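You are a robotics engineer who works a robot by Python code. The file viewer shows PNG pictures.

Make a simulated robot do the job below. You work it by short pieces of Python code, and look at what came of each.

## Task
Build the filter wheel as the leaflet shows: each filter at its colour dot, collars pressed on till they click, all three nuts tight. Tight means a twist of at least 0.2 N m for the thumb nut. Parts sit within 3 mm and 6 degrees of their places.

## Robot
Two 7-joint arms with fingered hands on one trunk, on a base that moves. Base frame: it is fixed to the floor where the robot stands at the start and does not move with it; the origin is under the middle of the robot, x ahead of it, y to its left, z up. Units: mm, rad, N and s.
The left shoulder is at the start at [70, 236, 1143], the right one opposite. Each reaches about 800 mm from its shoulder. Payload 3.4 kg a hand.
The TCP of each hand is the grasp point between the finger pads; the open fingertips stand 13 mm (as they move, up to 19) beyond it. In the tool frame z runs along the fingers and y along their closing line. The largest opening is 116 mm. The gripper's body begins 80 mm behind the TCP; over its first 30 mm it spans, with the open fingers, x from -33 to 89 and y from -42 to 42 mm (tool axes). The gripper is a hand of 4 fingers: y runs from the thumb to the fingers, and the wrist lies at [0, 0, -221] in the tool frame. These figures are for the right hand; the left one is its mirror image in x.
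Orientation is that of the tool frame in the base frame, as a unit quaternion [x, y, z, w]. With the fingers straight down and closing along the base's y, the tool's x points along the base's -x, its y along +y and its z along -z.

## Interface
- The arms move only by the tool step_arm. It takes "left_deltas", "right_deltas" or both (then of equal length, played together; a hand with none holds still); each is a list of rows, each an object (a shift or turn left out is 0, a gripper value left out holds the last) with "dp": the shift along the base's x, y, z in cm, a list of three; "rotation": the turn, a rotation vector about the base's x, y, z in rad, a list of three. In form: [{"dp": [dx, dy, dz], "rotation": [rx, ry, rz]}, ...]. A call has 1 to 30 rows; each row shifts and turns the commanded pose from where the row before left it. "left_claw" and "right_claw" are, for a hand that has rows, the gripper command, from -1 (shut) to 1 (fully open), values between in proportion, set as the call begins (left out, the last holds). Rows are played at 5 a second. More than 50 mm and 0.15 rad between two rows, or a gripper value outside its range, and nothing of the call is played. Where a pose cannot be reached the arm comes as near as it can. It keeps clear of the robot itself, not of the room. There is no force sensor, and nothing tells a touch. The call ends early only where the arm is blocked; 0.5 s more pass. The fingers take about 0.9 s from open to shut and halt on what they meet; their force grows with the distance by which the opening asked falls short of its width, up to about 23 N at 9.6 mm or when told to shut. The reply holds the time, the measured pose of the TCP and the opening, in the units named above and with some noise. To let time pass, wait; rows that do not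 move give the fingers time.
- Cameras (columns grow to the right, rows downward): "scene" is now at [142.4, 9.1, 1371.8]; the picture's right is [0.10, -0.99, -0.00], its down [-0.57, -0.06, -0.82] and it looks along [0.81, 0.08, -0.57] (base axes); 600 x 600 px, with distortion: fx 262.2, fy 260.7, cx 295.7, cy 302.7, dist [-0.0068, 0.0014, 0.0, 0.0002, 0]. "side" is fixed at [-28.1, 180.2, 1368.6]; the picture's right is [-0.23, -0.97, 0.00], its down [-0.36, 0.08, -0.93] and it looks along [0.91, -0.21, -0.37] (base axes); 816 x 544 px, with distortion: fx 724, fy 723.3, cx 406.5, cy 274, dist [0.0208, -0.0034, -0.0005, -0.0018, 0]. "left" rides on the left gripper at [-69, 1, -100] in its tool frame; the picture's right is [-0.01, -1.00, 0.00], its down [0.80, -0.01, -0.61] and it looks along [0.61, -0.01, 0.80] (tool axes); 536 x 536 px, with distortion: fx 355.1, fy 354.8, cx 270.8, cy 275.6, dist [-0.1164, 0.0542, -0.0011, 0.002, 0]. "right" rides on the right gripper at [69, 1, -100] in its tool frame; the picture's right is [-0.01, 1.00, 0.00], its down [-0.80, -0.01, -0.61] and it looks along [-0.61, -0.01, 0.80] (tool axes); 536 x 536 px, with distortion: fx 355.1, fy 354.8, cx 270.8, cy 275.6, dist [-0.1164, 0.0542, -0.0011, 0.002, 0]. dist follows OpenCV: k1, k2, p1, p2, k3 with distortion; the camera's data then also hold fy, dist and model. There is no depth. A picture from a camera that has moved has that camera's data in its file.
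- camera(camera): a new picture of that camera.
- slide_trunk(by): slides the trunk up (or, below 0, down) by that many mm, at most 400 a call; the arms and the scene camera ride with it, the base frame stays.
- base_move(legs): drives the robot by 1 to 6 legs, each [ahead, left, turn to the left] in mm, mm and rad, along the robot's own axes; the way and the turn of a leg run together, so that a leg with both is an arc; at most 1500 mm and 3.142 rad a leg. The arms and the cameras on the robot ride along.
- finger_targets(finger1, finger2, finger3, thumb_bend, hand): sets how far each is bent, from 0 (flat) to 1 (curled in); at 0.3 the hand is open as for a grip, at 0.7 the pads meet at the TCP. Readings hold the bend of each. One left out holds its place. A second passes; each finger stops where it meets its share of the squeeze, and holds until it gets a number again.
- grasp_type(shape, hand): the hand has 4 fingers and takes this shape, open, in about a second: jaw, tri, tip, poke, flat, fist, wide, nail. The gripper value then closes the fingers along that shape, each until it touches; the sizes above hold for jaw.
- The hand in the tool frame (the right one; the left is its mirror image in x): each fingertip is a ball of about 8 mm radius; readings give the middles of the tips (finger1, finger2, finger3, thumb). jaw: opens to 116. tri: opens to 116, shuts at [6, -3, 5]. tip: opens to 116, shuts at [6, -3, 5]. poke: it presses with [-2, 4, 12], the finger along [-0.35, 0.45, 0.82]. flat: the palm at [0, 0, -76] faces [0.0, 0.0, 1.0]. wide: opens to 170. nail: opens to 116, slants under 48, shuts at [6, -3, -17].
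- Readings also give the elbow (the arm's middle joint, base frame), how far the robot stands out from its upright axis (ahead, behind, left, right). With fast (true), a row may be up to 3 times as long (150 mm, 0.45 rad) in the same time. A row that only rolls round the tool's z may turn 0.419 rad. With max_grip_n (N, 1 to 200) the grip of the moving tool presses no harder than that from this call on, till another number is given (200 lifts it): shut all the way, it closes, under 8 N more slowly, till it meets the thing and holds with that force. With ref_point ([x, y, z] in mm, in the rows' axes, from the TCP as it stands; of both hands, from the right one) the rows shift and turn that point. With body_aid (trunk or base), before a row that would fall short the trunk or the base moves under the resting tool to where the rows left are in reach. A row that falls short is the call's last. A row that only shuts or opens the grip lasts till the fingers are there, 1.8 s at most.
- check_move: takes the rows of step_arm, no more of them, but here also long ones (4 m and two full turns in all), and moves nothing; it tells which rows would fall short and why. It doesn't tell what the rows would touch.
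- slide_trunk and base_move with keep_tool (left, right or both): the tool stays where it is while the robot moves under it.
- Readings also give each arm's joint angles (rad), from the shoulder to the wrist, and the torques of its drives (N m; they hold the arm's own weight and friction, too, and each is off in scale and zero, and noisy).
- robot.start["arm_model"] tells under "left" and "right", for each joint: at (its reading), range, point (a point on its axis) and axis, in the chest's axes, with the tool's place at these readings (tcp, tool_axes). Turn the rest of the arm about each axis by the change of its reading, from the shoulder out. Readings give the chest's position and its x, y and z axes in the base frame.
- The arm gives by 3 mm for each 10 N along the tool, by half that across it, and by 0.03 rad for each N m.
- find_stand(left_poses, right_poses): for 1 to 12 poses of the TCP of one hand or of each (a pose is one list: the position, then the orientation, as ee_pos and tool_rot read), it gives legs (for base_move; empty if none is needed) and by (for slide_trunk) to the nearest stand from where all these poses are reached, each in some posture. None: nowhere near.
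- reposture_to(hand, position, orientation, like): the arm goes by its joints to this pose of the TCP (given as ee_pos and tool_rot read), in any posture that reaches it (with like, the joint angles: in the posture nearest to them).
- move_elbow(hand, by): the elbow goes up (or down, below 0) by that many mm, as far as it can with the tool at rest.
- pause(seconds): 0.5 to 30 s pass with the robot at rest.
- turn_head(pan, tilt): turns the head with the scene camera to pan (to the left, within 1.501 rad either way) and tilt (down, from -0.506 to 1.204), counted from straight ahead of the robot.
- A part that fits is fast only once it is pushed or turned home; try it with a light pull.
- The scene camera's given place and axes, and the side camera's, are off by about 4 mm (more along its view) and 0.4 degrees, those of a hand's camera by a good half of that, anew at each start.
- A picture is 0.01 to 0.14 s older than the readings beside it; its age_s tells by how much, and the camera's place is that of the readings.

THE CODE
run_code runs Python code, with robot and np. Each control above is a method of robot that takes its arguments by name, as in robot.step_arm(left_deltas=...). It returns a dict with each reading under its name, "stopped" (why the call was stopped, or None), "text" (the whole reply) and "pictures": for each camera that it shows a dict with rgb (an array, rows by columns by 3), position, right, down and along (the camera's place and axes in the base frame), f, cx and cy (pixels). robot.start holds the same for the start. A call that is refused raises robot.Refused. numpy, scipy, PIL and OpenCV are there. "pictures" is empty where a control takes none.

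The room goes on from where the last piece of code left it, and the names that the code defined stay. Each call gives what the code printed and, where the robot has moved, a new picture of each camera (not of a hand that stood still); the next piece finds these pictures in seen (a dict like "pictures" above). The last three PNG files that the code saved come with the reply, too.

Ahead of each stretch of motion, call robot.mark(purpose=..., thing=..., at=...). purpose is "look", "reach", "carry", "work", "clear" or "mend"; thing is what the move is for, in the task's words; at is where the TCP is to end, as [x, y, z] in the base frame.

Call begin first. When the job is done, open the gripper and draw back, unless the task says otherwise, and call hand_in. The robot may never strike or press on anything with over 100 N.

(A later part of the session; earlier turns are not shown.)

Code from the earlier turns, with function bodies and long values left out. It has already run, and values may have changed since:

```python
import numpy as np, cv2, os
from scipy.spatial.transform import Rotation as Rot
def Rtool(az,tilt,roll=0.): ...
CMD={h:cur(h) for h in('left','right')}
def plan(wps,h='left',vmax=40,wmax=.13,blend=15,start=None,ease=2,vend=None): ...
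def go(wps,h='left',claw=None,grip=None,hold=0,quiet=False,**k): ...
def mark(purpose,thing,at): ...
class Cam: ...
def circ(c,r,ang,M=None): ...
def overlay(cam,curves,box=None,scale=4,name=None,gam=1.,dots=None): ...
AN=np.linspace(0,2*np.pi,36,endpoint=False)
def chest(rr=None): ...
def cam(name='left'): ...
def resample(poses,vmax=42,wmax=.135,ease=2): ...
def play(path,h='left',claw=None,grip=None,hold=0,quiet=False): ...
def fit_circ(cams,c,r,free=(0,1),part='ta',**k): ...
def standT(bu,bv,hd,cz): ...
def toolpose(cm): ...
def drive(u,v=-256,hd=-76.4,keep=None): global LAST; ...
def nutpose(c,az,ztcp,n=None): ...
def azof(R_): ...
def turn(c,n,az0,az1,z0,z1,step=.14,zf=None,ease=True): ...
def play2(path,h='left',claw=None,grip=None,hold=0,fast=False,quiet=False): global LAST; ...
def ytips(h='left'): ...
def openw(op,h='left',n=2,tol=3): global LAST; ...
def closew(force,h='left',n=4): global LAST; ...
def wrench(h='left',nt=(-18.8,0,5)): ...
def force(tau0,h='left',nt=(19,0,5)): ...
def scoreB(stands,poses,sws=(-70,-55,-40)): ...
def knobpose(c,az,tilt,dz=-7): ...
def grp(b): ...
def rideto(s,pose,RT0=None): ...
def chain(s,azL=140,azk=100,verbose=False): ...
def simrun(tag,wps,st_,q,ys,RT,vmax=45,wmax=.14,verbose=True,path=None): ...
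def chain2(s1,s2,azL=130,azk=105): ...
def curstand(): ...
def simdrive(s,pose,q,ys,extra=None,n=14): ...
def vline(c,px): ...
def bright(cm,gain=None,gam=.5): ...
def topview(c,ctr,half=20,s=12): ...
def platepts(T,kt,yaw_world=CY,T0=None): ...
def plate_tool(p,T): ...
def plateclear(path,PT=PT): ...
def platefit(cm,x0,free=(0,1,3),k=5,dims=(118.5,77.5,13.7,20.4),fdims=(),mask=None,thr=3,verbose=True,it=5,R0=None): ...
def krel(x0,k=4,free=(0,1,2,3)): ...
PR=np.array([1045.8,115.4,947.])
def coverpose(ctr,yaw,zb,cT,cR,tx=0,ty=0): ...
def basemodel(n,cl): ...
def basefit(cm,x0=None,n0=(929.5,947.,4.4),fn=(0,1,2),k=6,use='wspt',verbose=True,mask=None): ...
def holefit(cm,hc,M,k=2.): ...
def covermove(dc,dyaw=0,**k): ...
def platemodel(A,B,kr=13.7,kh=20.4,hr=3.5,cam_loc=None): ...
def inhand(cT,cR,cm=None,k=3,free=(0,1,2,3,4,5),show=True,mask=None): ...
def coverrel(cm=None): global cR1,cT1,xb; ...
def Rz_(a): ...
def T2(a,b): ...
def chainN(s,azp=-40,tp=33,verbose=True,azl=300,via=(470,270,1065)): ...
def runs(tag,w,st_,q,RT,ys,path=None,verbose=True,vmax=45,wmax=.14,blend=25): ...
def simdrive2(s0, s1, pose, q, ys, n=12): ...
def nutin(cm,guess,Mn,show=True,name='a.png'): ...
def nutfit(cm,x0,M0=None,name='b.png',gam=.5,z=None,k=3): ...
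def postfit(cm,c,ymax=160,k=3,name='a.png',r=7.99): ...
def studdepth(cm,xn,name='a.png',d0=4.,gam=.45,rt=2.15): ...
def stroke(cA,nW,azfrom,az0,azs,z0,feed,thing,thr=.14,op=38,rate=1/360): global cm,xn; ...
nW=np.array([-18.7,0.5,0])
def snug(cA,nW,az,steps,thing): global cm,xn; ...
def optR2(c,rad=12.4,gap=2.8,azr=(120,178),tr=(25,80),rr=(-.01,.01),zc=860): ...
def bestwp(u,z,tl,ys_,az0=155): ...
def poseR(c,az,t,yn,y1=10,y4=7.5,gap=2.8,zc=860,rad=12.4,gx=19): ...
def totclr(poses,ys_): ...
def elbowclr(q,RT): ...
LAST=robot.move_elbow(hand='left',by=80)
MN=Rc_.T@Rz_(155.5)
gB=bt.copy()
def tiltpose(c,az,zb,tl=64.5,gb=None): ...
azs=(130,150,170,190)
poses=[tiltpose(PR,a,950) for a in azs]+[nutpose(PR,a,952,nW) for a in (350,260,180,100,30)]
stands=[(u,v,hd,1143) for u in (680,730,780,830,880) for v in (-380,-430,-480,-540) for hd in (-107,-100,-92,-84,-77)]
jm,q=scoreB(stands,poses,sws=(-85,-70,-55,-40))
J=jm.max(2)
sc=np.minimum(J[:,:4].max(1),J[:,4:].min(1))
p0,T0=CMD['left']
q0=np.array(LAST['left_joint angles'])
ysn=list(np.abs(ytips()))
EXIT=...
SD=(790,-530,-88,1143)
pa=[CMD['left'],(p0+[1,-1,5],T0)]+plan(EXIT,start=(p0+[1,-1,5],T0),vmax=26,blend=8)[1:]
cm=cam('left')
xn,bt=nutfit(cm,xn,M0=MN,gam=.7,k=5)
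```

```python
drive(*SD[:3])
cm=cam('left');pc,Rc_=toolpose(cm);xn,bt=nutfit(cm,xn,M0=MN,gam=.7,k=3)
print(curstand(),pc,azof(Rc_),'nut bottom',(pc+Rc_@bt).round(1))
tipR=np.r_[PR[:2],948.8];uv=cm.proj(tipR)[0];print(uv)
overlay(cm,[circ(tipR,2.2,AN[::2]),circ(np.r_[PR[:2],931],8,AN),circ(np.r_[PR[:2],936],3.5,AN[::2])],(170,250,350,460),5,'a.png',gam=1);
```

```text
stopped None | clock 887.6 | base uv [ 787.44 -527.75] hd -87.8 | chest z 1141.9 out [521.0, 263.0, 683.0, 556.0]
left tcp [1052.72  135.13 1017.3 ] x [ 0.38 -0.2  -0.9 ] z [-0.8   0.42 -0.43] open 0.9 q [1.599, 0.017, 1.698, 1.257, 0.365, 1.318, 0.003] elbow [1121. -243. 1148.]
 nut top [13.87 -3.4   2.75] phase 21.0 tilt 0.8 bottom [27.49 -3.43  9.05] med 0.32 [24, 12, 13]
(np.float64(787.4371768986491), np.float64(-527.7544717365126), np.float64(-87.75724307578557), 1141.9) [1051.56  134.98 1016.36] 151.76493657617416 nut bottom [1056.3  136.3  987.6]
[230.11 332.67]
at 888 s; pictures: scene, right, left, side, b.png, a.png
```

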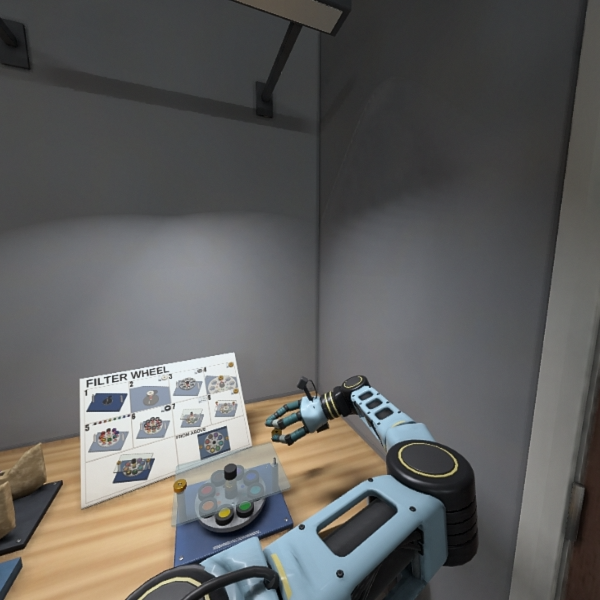

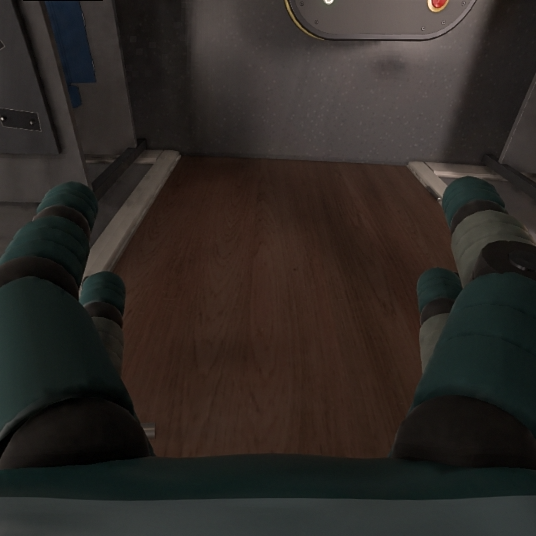

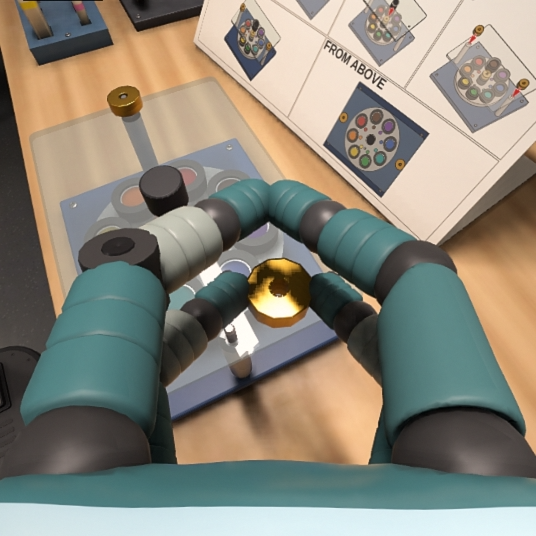

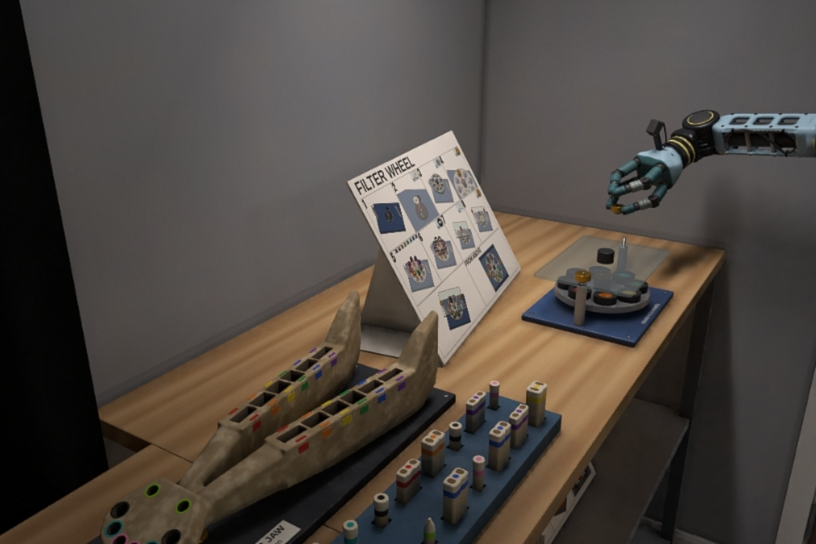

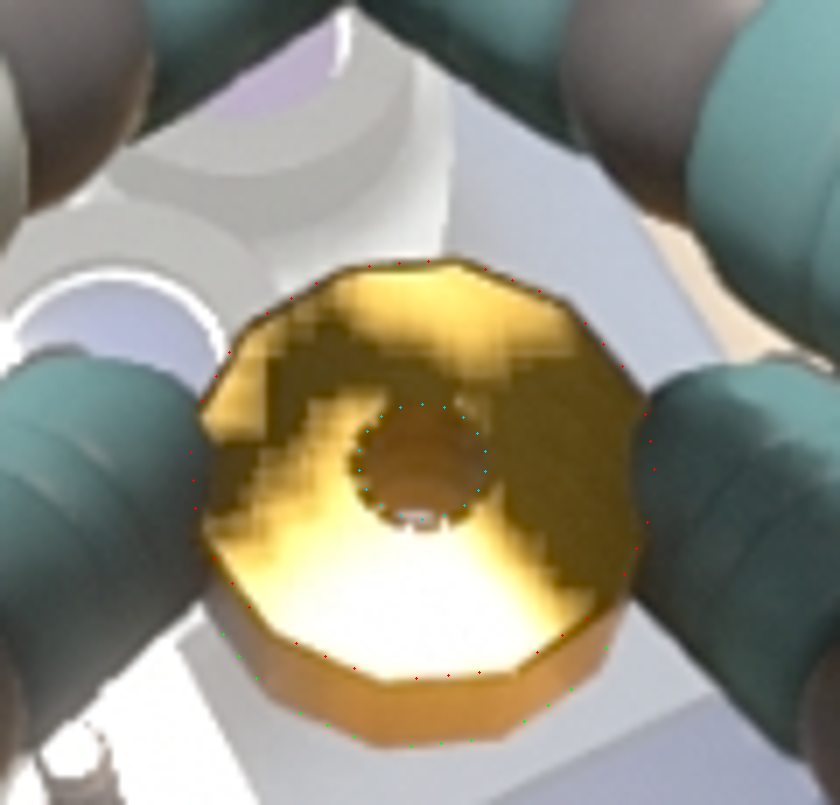

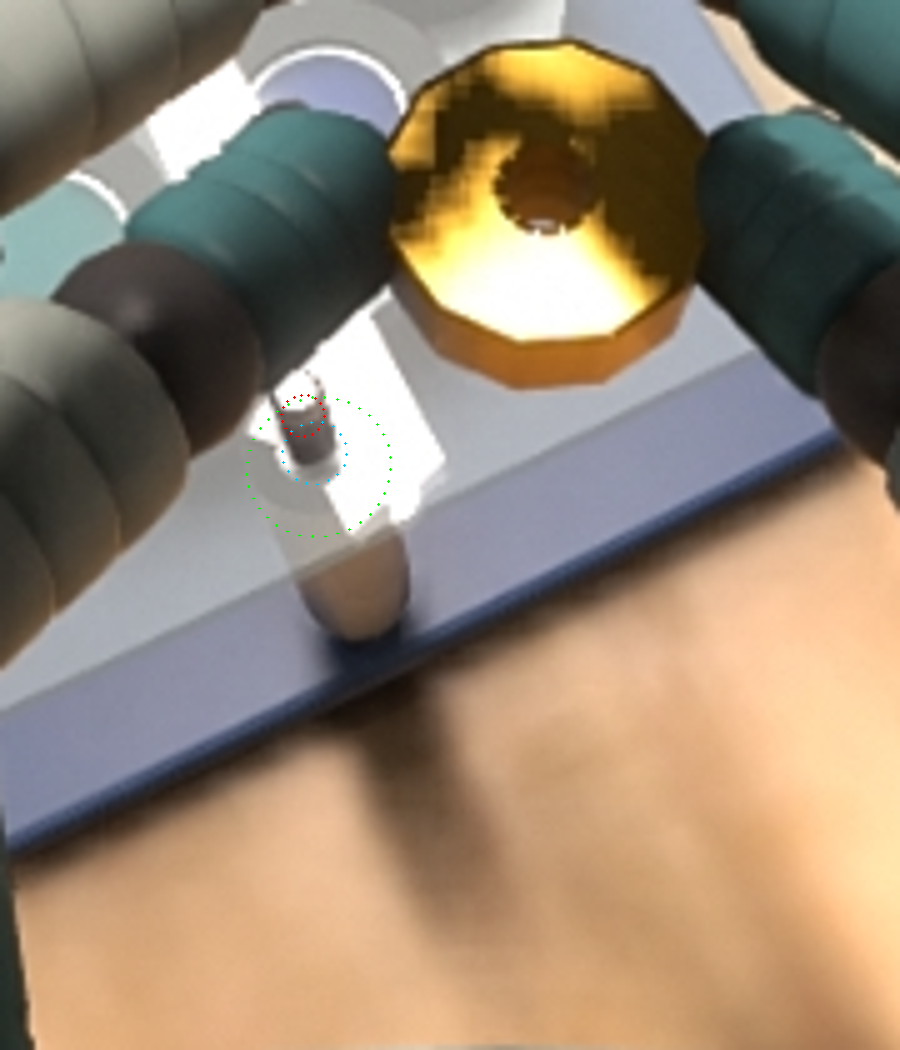

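```python
tp=cm.onz((170+298/5-.4,250+390/5-.4),948.8);print('tip',tp)
I=overlay(cm,[circ(tp,2.15,AN[::2]),circ(np.r_[tp[:2],936],3,AN[::2]),circ(np.r_[tp[:2],931],8,AN),circ(np.r_[tp[:2],857.5],8,AN)],(205,310,275,390),12,'c.png')
dp=np.r_[tp[:2],952.3]-(pc+Rc_@bt);print(dp)
p0,T0=CMD['left']
go([(p0+dp+[0,0,12],T0),(p0+dp,T0)],vmax=14,blend=6,hold=1)
tau0=np.array(LAST['left_joint torques'])
cm=cam('left');pc,Rc_=toolpose(cm);xn,bt=nutfit(cm,xn,M0=MN,gam=.8,k=3);print('nut bottom',(pc+Rc_@bt).round(2))
overlay(cm,[circ(np.r_[tp[:2],931],8,AN),circ(np.r_[tp[:2],857.5],8,AN)],(235,290,325,400),9,'a.png');
```

```text
tip [1043.12  116.12  948.8 ]
[-13.17 -20.15 -35.34]
t=889.2 tcp [1038.3  115.4  983.9] err [-1.3  0.4  1.9] [ 2.  1. -2.] open 0.9 q [ 1.55 -0.07  1.74  1.39  0.41  1.25  0.04] elb [1126. -264. 1131.] cz 1141.3
 nut top [13.84 -3.36  2.75] phase 21.4 tilt 1.6 bottom [27.54 -3.39  8.87] med 0.36 [25, 13, 14]
nut bottom [1043.94  116.64  953.9 ]
at 889 s; pictures: scene, left, side, c.png, b.png, a.png
```

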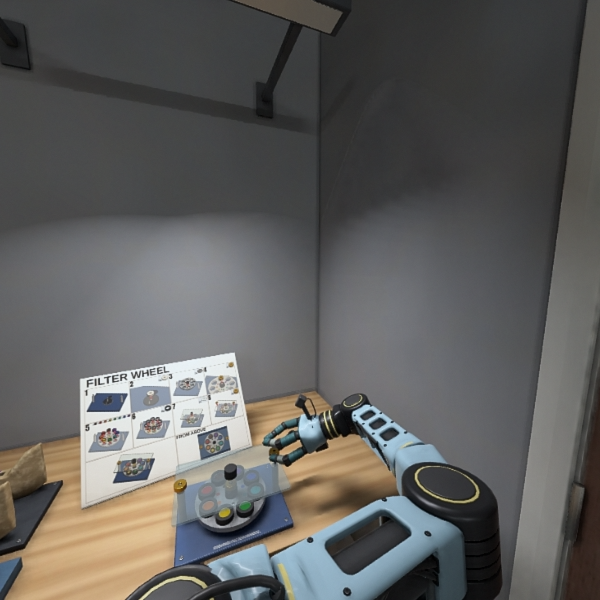

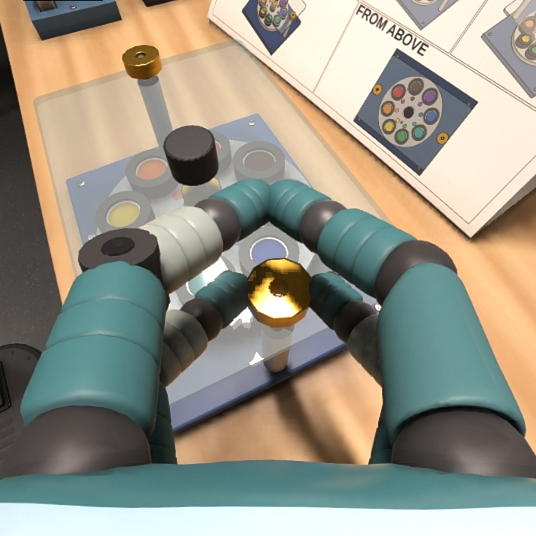

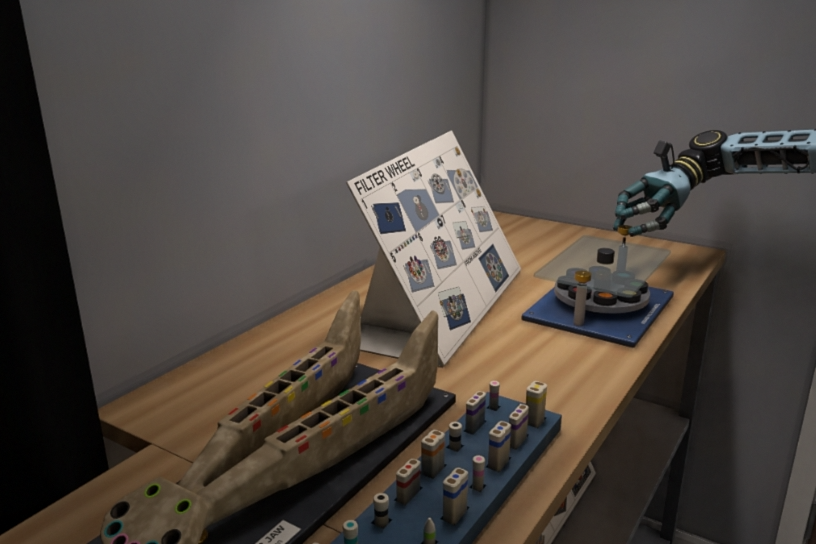

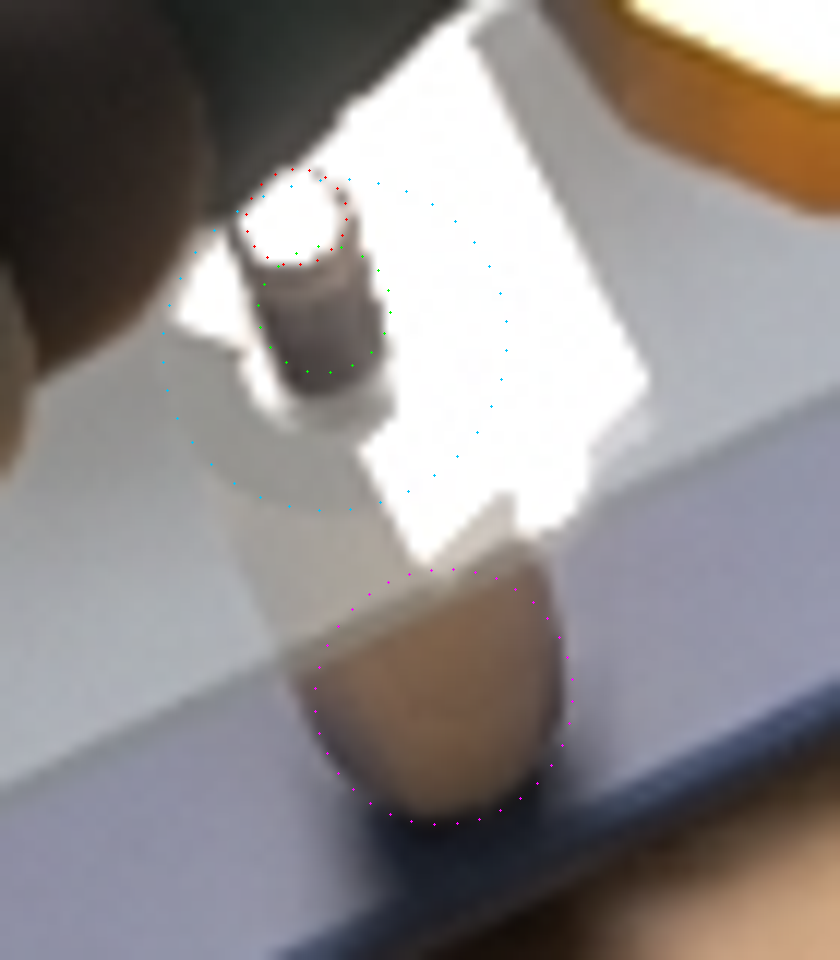

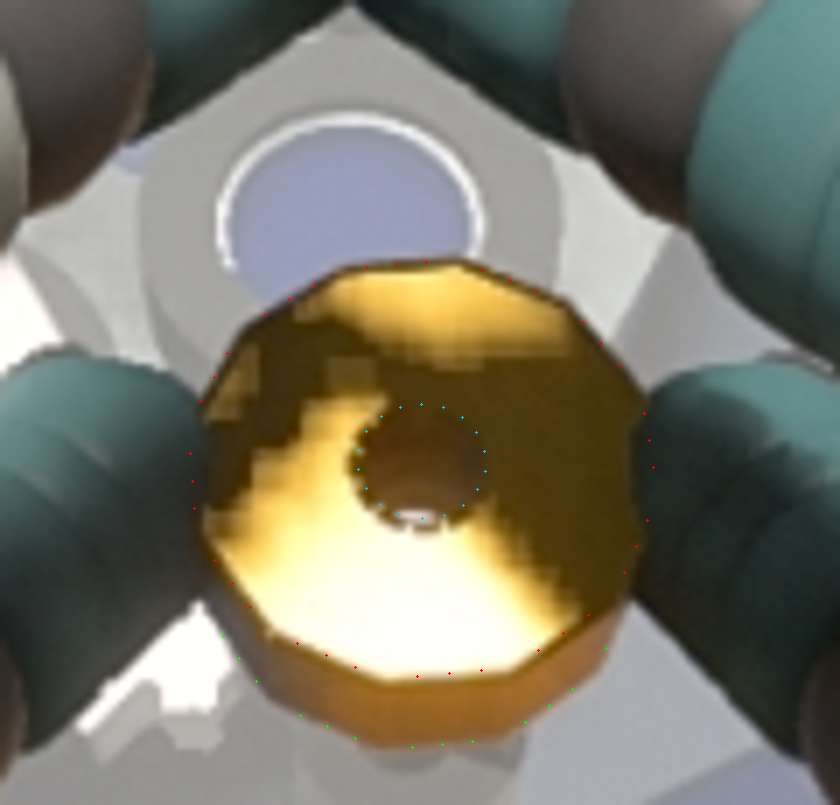

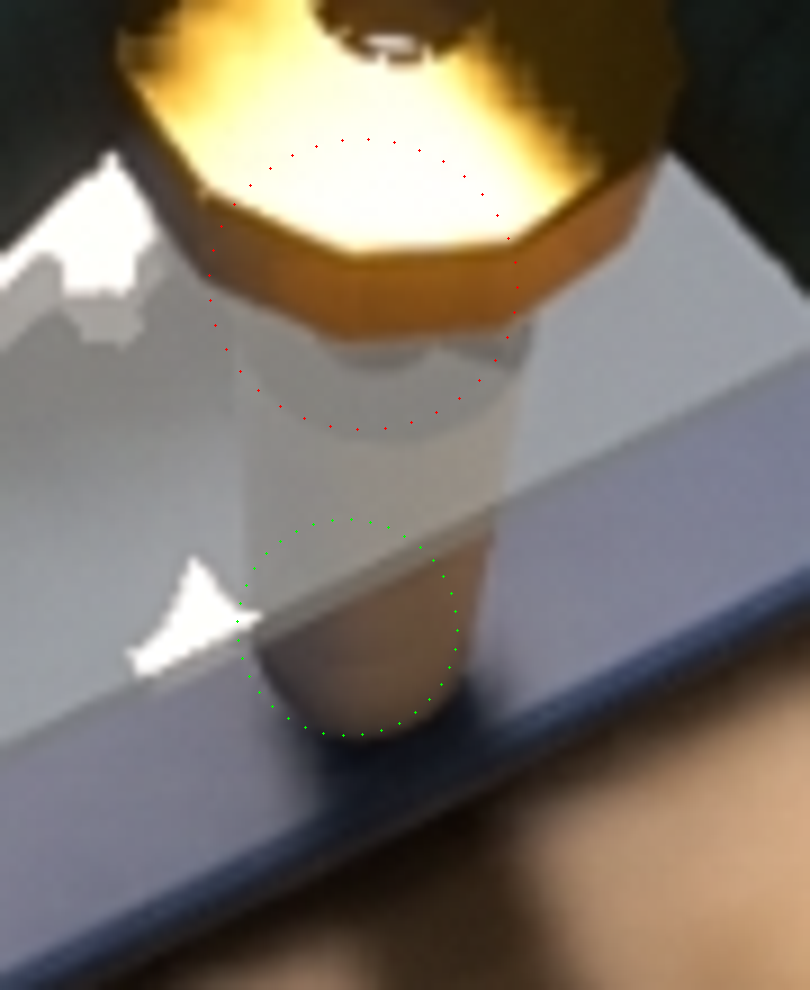

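```python
cb=Cam.__new__(Cam);cb.__dict__.update(cm.__dict__);cb.rgb=np.clip((cm.rgb.astype(float)-138)*5+128,0,255).astype('u1')
xs=fit_circ([cb],np.r_[tp[:2]+[1.0,0.6],931],7.99,free=(0,1),k=2.5,mask=lambda c_,e:e[:,1]>331,n=72)
overlay(cb,[circ(xs[:3],8,AN),circ(np.r_[xs[:2],857.5],8,AN),circ(np.r_[xs[:2],931],3.3,AN[::2])],(245,305,315,380),12,'a.png')
nb=pc+Rc_@bt;print('stud rel nut bottom',(np.r_[xs[:2],948.8]-nb).round(2))
Mn=Rc_@Rot.from_rotvec([0,xn[4],0]).as_matrix()@MN;print('nut axis',Mn[:,2].round(3))
```

```text
fit [1044.4   116.8   931.      7.99    0.  ] med 0.08 n 47
stud rel nut bottom [ 0.47  0.17 -5.1 ]
nut axis [-0.02  0.01  1.  ]
at 889 s; pictures: a.png
```

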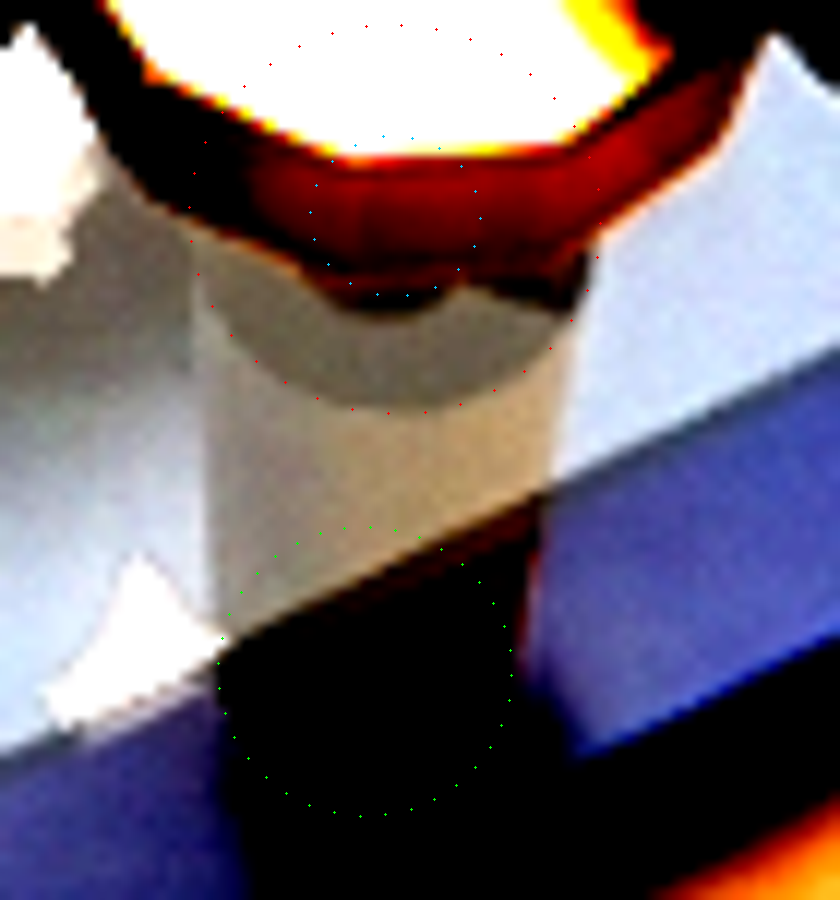

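```python
p0,T0=CMD['left']
play([CMD['left']]+[(p0+[0.45,0.2,-z],T0) for z in (2.5,5,7,9)],hold=1)
print(force(tau0,nt=(19,-3.5,5)))
cm=cam('left');pc,Rc_=toolpose(cm);xn,bt=nutfit(cm,xn,M0=MN,gam=.8,k=3);print('nut bottom',(pc+Rc_@bt).round(2))
```

```text
t=890.5 tcp [1038.7  115.1  973.2] err [-1.3 -0.1  0.2] [-1. -1. -3.] open 0.9 q [ 1.53 -0.06  1.75  1.38  0.42  1.24  0.05] elb [1122. -264. 1126.] cz 1141.3
(array([-0.2, -0.4,  0.8]), array([ 0.04, -1.21, -0.45,  0.86, -0.04, -0.06,  0.09]))
 nut top [13.94 -3.35  2.75] phase 21.5 tilt 1.5 bottom [27.63 -3.38  8.88] med 0.25 [23, 13, 15]
nut bottom [1045.24  115.21  944.05]
at 890 s; pictures: scene, left, side, b.png
```

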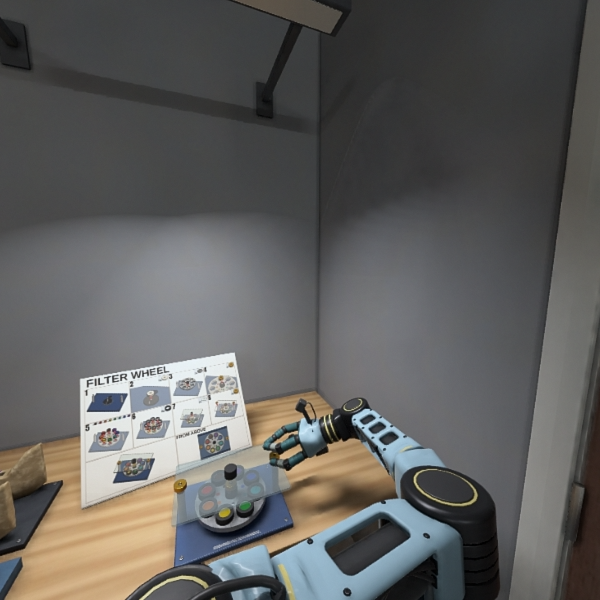

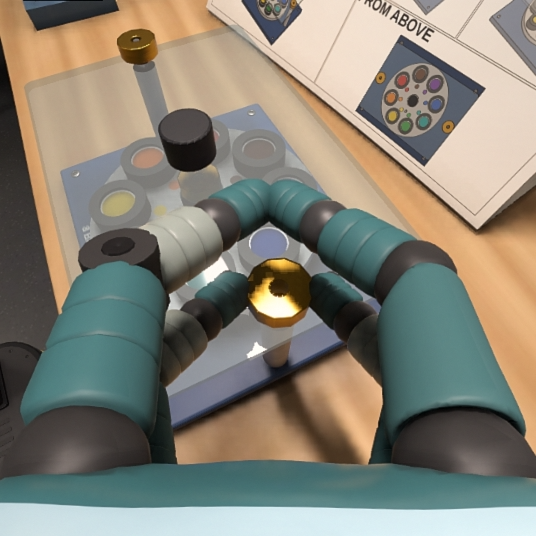

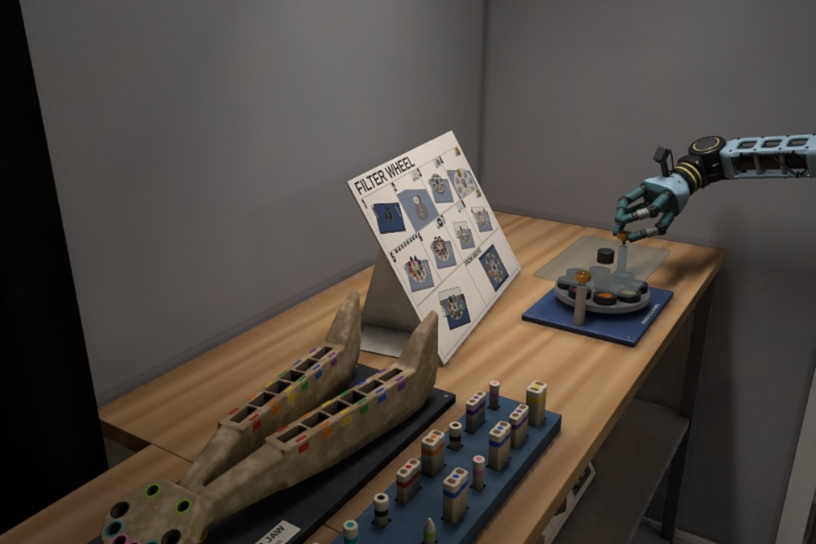

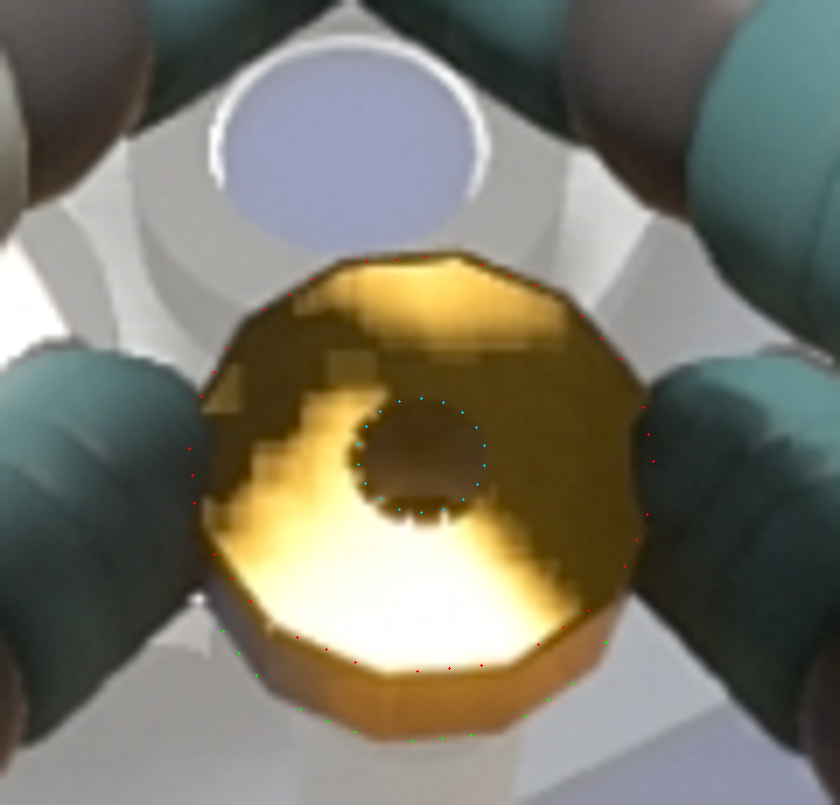

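```python
p0,T0=CMD['left']
play([CMD['left']]+[(p0+[0,0,-z],T0) for z in (2,4,6)],hold=1)
print(force(tau0,nt=(19,-3.5,5)))
cm=cam('left');pc,Rc_=toolpose(cm);xn,bt=nutfit(cm,xn,M0=MN,gam=.8,k=3);print('nut bottom',(pc+Rc_@bt).round(2))
c3=pc+Rc_@xn[:3];uv=cm.proj(c3)[0]
overlay(cm,[circ(c3,3.4,AN[::2]),circ(c3-[0,0,5],2.15,AN[::2])],(uv[0]-20,uv[1]-20,uv[0]+20,uv[1]+20),20,'a.png',gam=.6);
```

```text
t=891.4 tcp [1039.   114.5  967.8] err [-1.  -0.7  0.8] [ 3. -0. -3.] open 1.4 q [ 1.52 -0.06  1.75  1.37  0.42  1.24  0.06] elb [1121. -264. 1122.] cz 1141.5
(array([-2.3, -0.4, -4.8]), array([-1.71, -0.4 ,  1.96,  1.37,  0.74,  0.16, -0.01]))
 nut top [13.88 -3.67  2.75] phase 21.7 tilt 1.5 bottom [27.57 -3.7   8.89] med 0.36 [24, 13, 16]
nut bottom [1044.7   116.25  939.59]
at 891 s; pictures: scene, left, side, b.png, a.png
```

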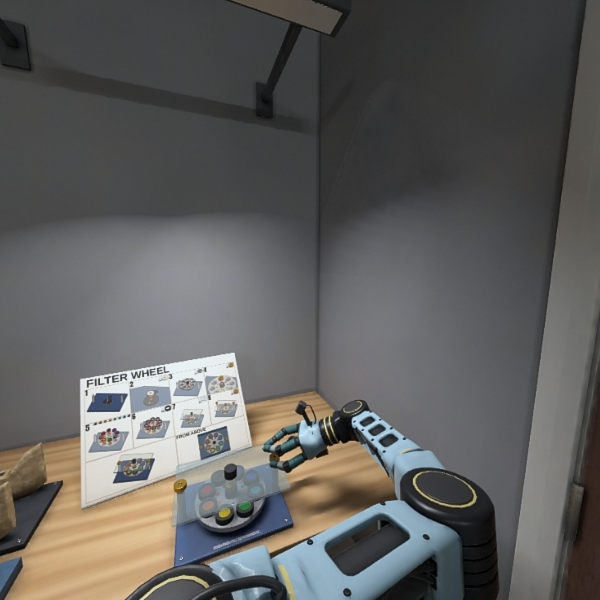

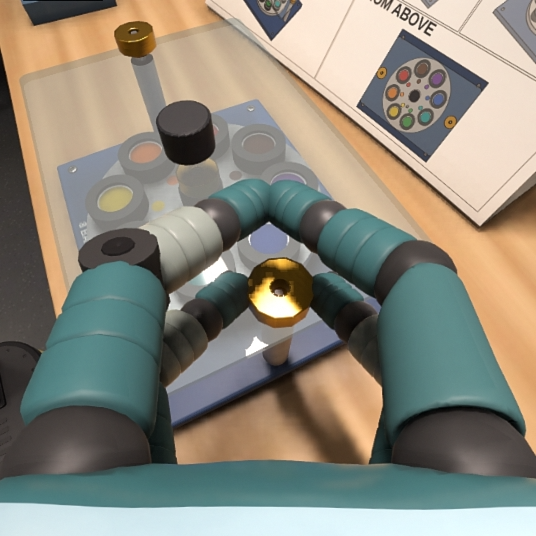

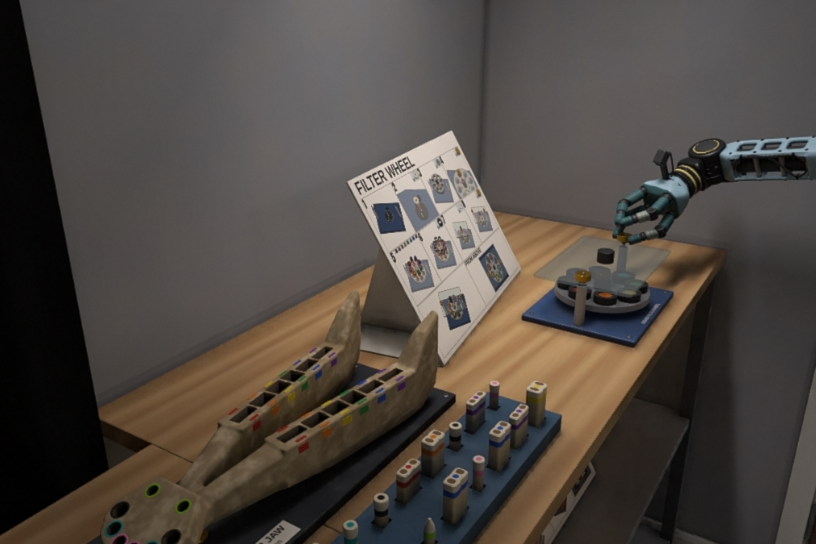

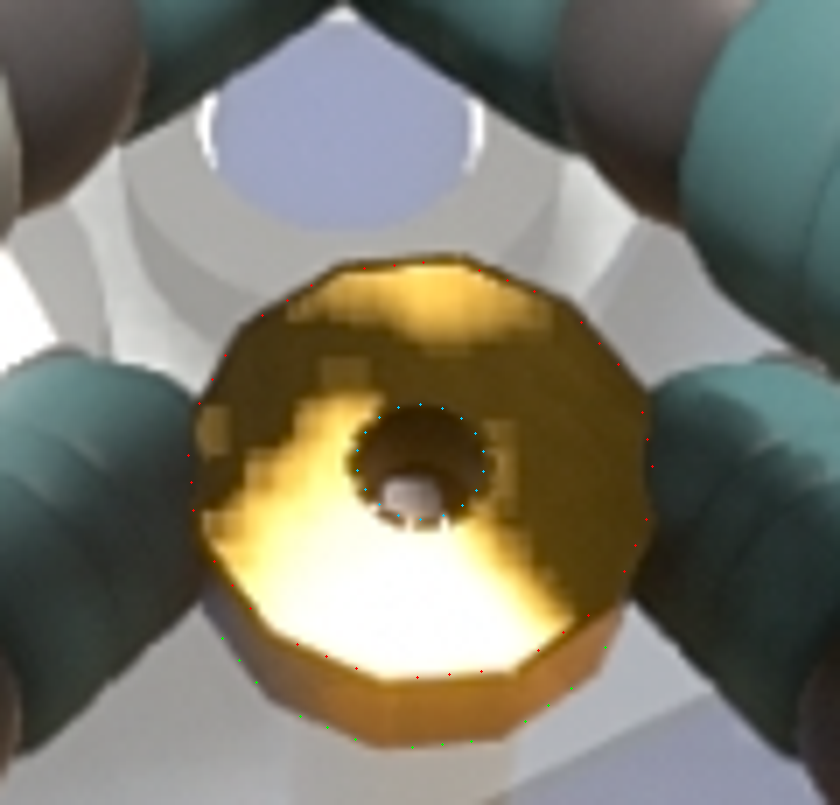

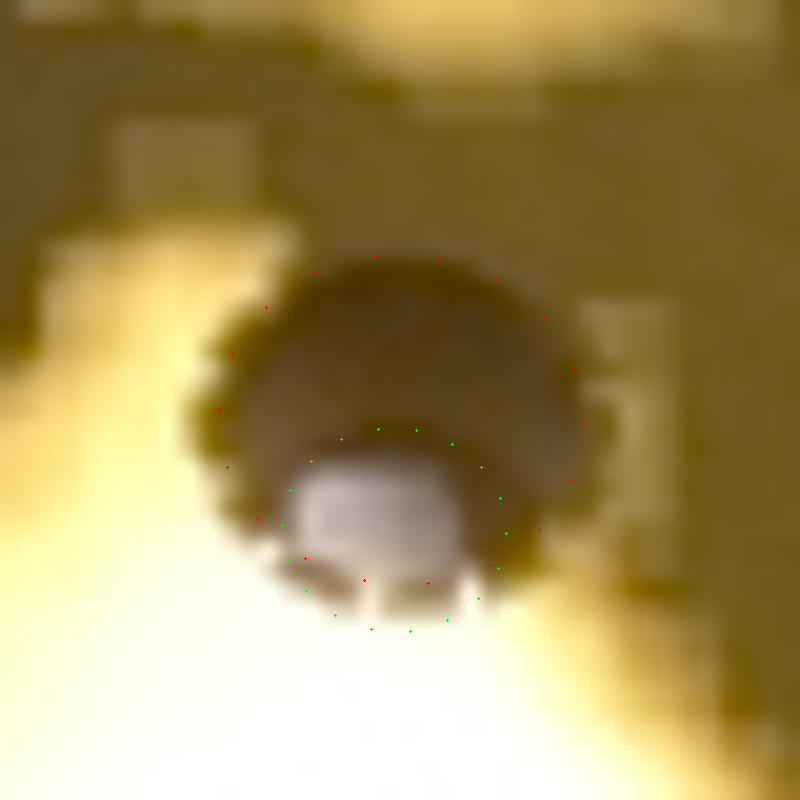

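```python
p0,T0=CMD['left'];az0=azof(T0);cB=p0+T0@xn[:3];print(cB,az0,np.degrees(np.arccos(-T0[2,2])))
azU=338.5;pU,TU=nutpose(cB,azU,954.2,nW)
tipsT=np.array([[x,y,5.] for x in(-19,19) for y in (-27,27)])
sm=lambda x:np.clip(x,0,1)**2*(3-2*np.clip(x,0,1))
poses=[]
for s in np.linspace(0,1,60):
    tl=64.5*(1-sm(s/.7));roll=-(azU-az0)*sm((s-.08)/.84)
    T=Rtool(az0,tl,roll);xy=p0[:2]+(pU[:2]-p0[:2])*sm((s-.05)/.8)
    low=(tipsT@T.T)[:,2].min();z0=p0[2]+(tipsT@T0.T)[:,2].min();z1=pU[2]-5
    zl=z0+(972-z0)*sm(s/.14)+(z1-972)*sm((s-.84)/.16)
    poses.append((np.r_[xy,zl-low],T))
pa=resample(poses,vmax=13,wmax=.22,ease=2)
for p_,T_ in pa:
    tp_=tipsT@T_.T+p_;r_=np.linalg.norm(tp_[:,:2]-cB[:2],axis=1);d_=np.hypot(np.maximum(r_-12.7,0),np.maximum(tp_[:,2]-954,0))-8
    print(p_.round(),round(azof(T_)),round(np.degrees(np.arccos(min(1,-T_[2,2])))),'nut gap',d_.min().round(1),'low',tp_[:,2].min().round()-8)
runs('regrip',None,None,np.array(LAST['left_joint angles']),chest(),[27]*4,path=pa);
```

```text
[1044.78  116.75  953.24] 151.6805136687407 64.56566084268607
[1040.  115.  967.] 152 64 nut gap 2.6 low 940.0
[1040.  115.  972.] 152 64 nut gap 2.7 low 944.0
[1040.  115.  983.] 152 62 nut gap 6.4 low 956.0
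[1039.  116.  992.] 160 56 nut gap 16.3 low 964.0
[1038.  116.  994.] 174 49 nut gap 14.3 low 964.0
[1038.  117.  995.] -175 42 nut gap 12.6 low 964.0
[1037.  117.  995.] -166 37 nut gap 11.5 low 964.0
[1036.  118.  993.] -156 31 nut gap 10.9 low 964.0
[1035.  118.  991.] -147 26 nut gap 10.7 low 964.0
[1034.  119.  988.] -137 21 nut gap 10.8 low 964.0
[1033.  119.  985.] -126 17 nut gap 11.2 low 964.0
[1032.  120.  983.] -115 13 nut gap 12.2 low 964.0
[1032.  120.  982.] -104 9 nut gap 12.2 low 964.0
[1031.  121.  980.] -92 6 nut gap 11.2 low 964.0
[1030.  121.  979.] -80 3 nut gap 10.6 low 964.0
[1029.  122.  978.] -68 1 nut gap 10.4 low 964.0
[1028.  122.  977.] -55 0 nut gap 10.6 low 964.0
[1028.  123.  977.] -43 0 nut gap 11.4 low 964.0
[1027.  123.  977.] -31 0 nut gap 13.0 low 964.0
[1027.  123.  970.] -22 0 nut gap 9.6 low 957.0
[1027.  123.  959.] -22 0 nut gap 5.8 low 946.0
[1027.  123.  954.] -22 0 nut gap 5.8 low 941.0
regrip n 22 jm 0.34(q2) e0.1 arm 127 hand 14 [1.83 0.29 1.61 1.58 1.32 1.46 2.45] sw -75 [14, 14, 18, 25, 23, 21, 20, 19, 19, 19, 20, 22, 21, 19, 19, 18, 19, 21, 23, 20, 16, 15]
at 891 s; pictures: none, as the robot has not moved
```

```python
mark('reach','nut on the right post',pU)
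openw(42)
play2(pa,fast=True,hold=1)
cm=cam('left');pc,Rc_=toolpose(cm)
c_=Rc_.T@(np.r_[cB[:2],953.8]-pc);print(c_)
xn,bt=nutfit(cm,[c_[0],c_[1],0.4,np.radians(15),0],k=5,gam=.6);studdepth(cm,xn);
```

```text
open 0 [ 28.4  29.  -29.3 -28.4] 892.5
t=897.1 tcp [1026.6  124.3  954.6] err [-0.6  1.2  0.4] [ 6. -7.  0.] open 42.2 q [1.83 0.28 1.62 1.59 1.33 1.45 2.44] elb [1091. -174. 1205.] cz 1141.1
[-20.01   0.33   1.06]
 nut top [-19.65  -0.49   0.4 ] phase 13.0 tilt 0.7 bottom [-19.46  -0.49  15.4 ] med 0.33 [36, 12, 13]
at 897 s; pictures: scene, left, side, b.png, a.png
```

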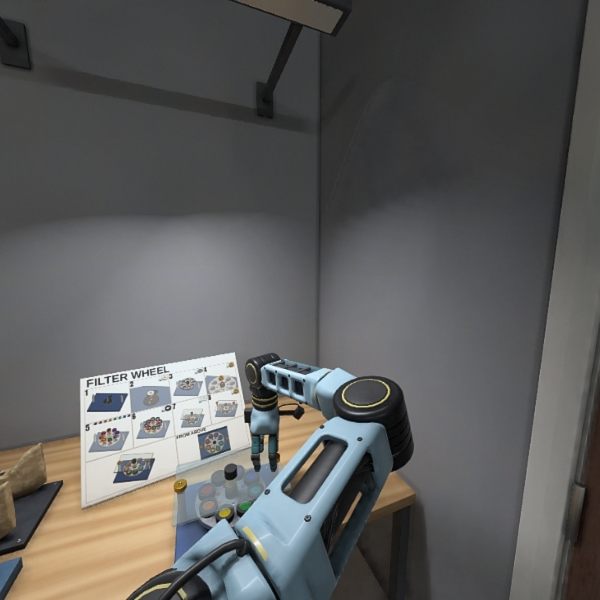

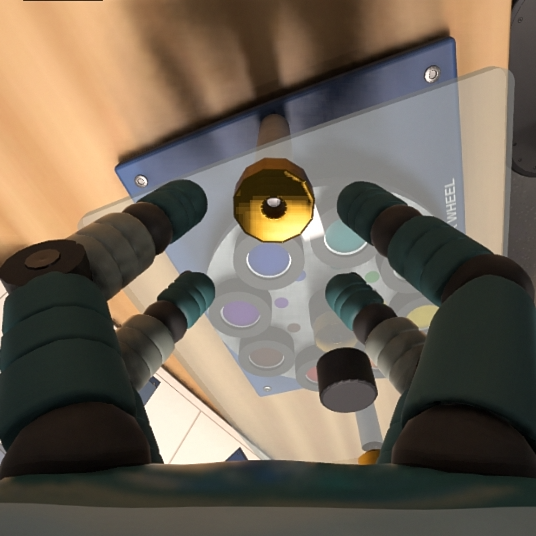

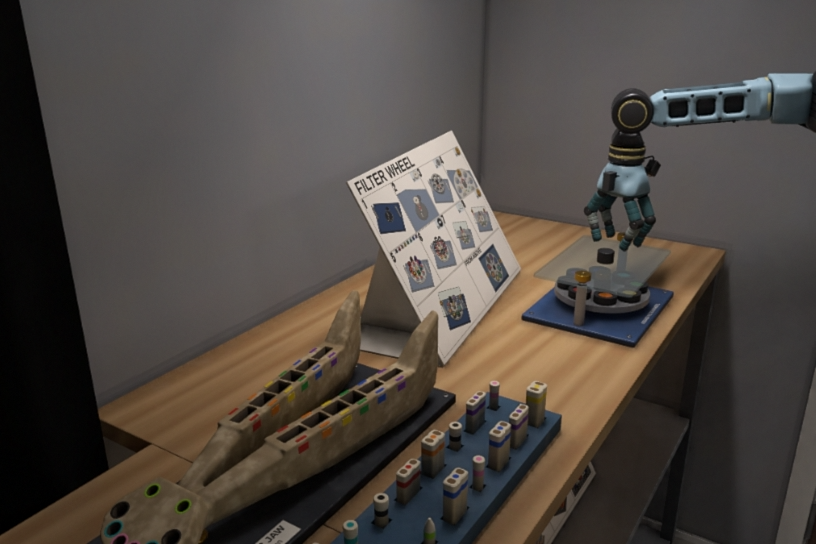

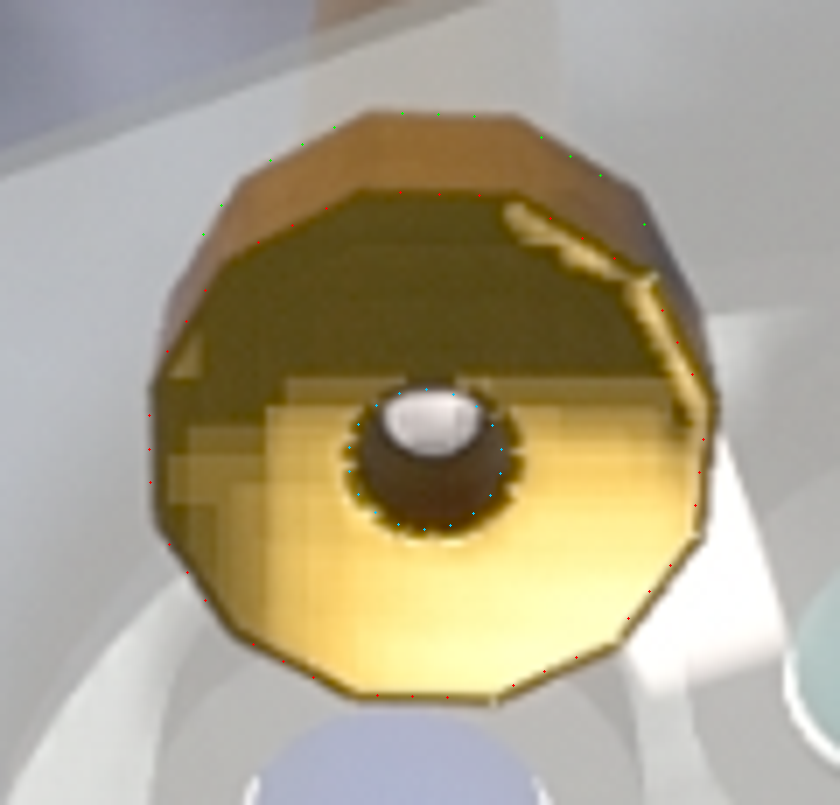

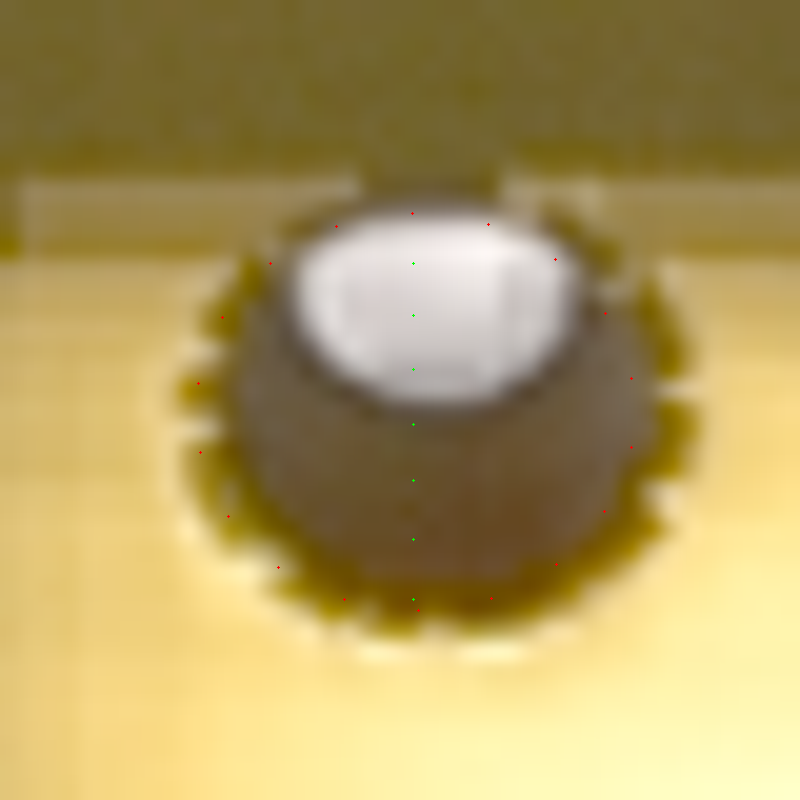

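```python
p0,T0=CMD['left'];cA=p0+T0@np.array([-19.55,-0.6,0]);print(cA);nW=np.array([-18.9,0.3,0])
mark('work','nut on the right post',nutpose(cA,25,952.4,nW)[0])
closew(200,n=6)
pth=turn(cA,nW,338.5,25,p0[2]-0.9,p0[2]-1.8,step=.22);pth[0]=CMD['left']
play2(pth,fast=True)
print(wrench(),ytips())
cm=cam('left');xn,bt=nutfit(cm,[-18.7,.3,.2,np.radians(15),0],k=4);studdepth(cm,xn);
```

```text
[1045.16  115.42  954.2 ]
closed [ 19.4   7.1  -6.2 -18. ] 899.5
t=905.2 tcp [1026.9  108.5  953.2] err [-1.3  1.3  0.8] [ 9.  4. -1.] open 13.7 q [ 2.59  0.42  2.03  1.66  0.41  0.91 -2.56] elb [ 976. -149. 1338.] cz 1141.1
[ 2.95  0.65 -0.08] [ 16.1   4.9  -3.6 -16.9]
 nut top [-19.05  -0.01   0.2 ] phase 18.6 tilt 1.3 bottom [-18.7   -0.01  15.2 ] med 0.65 [22, 12, 17]
at 905 s; pictures: scene, left, side, b.png, a.png
```

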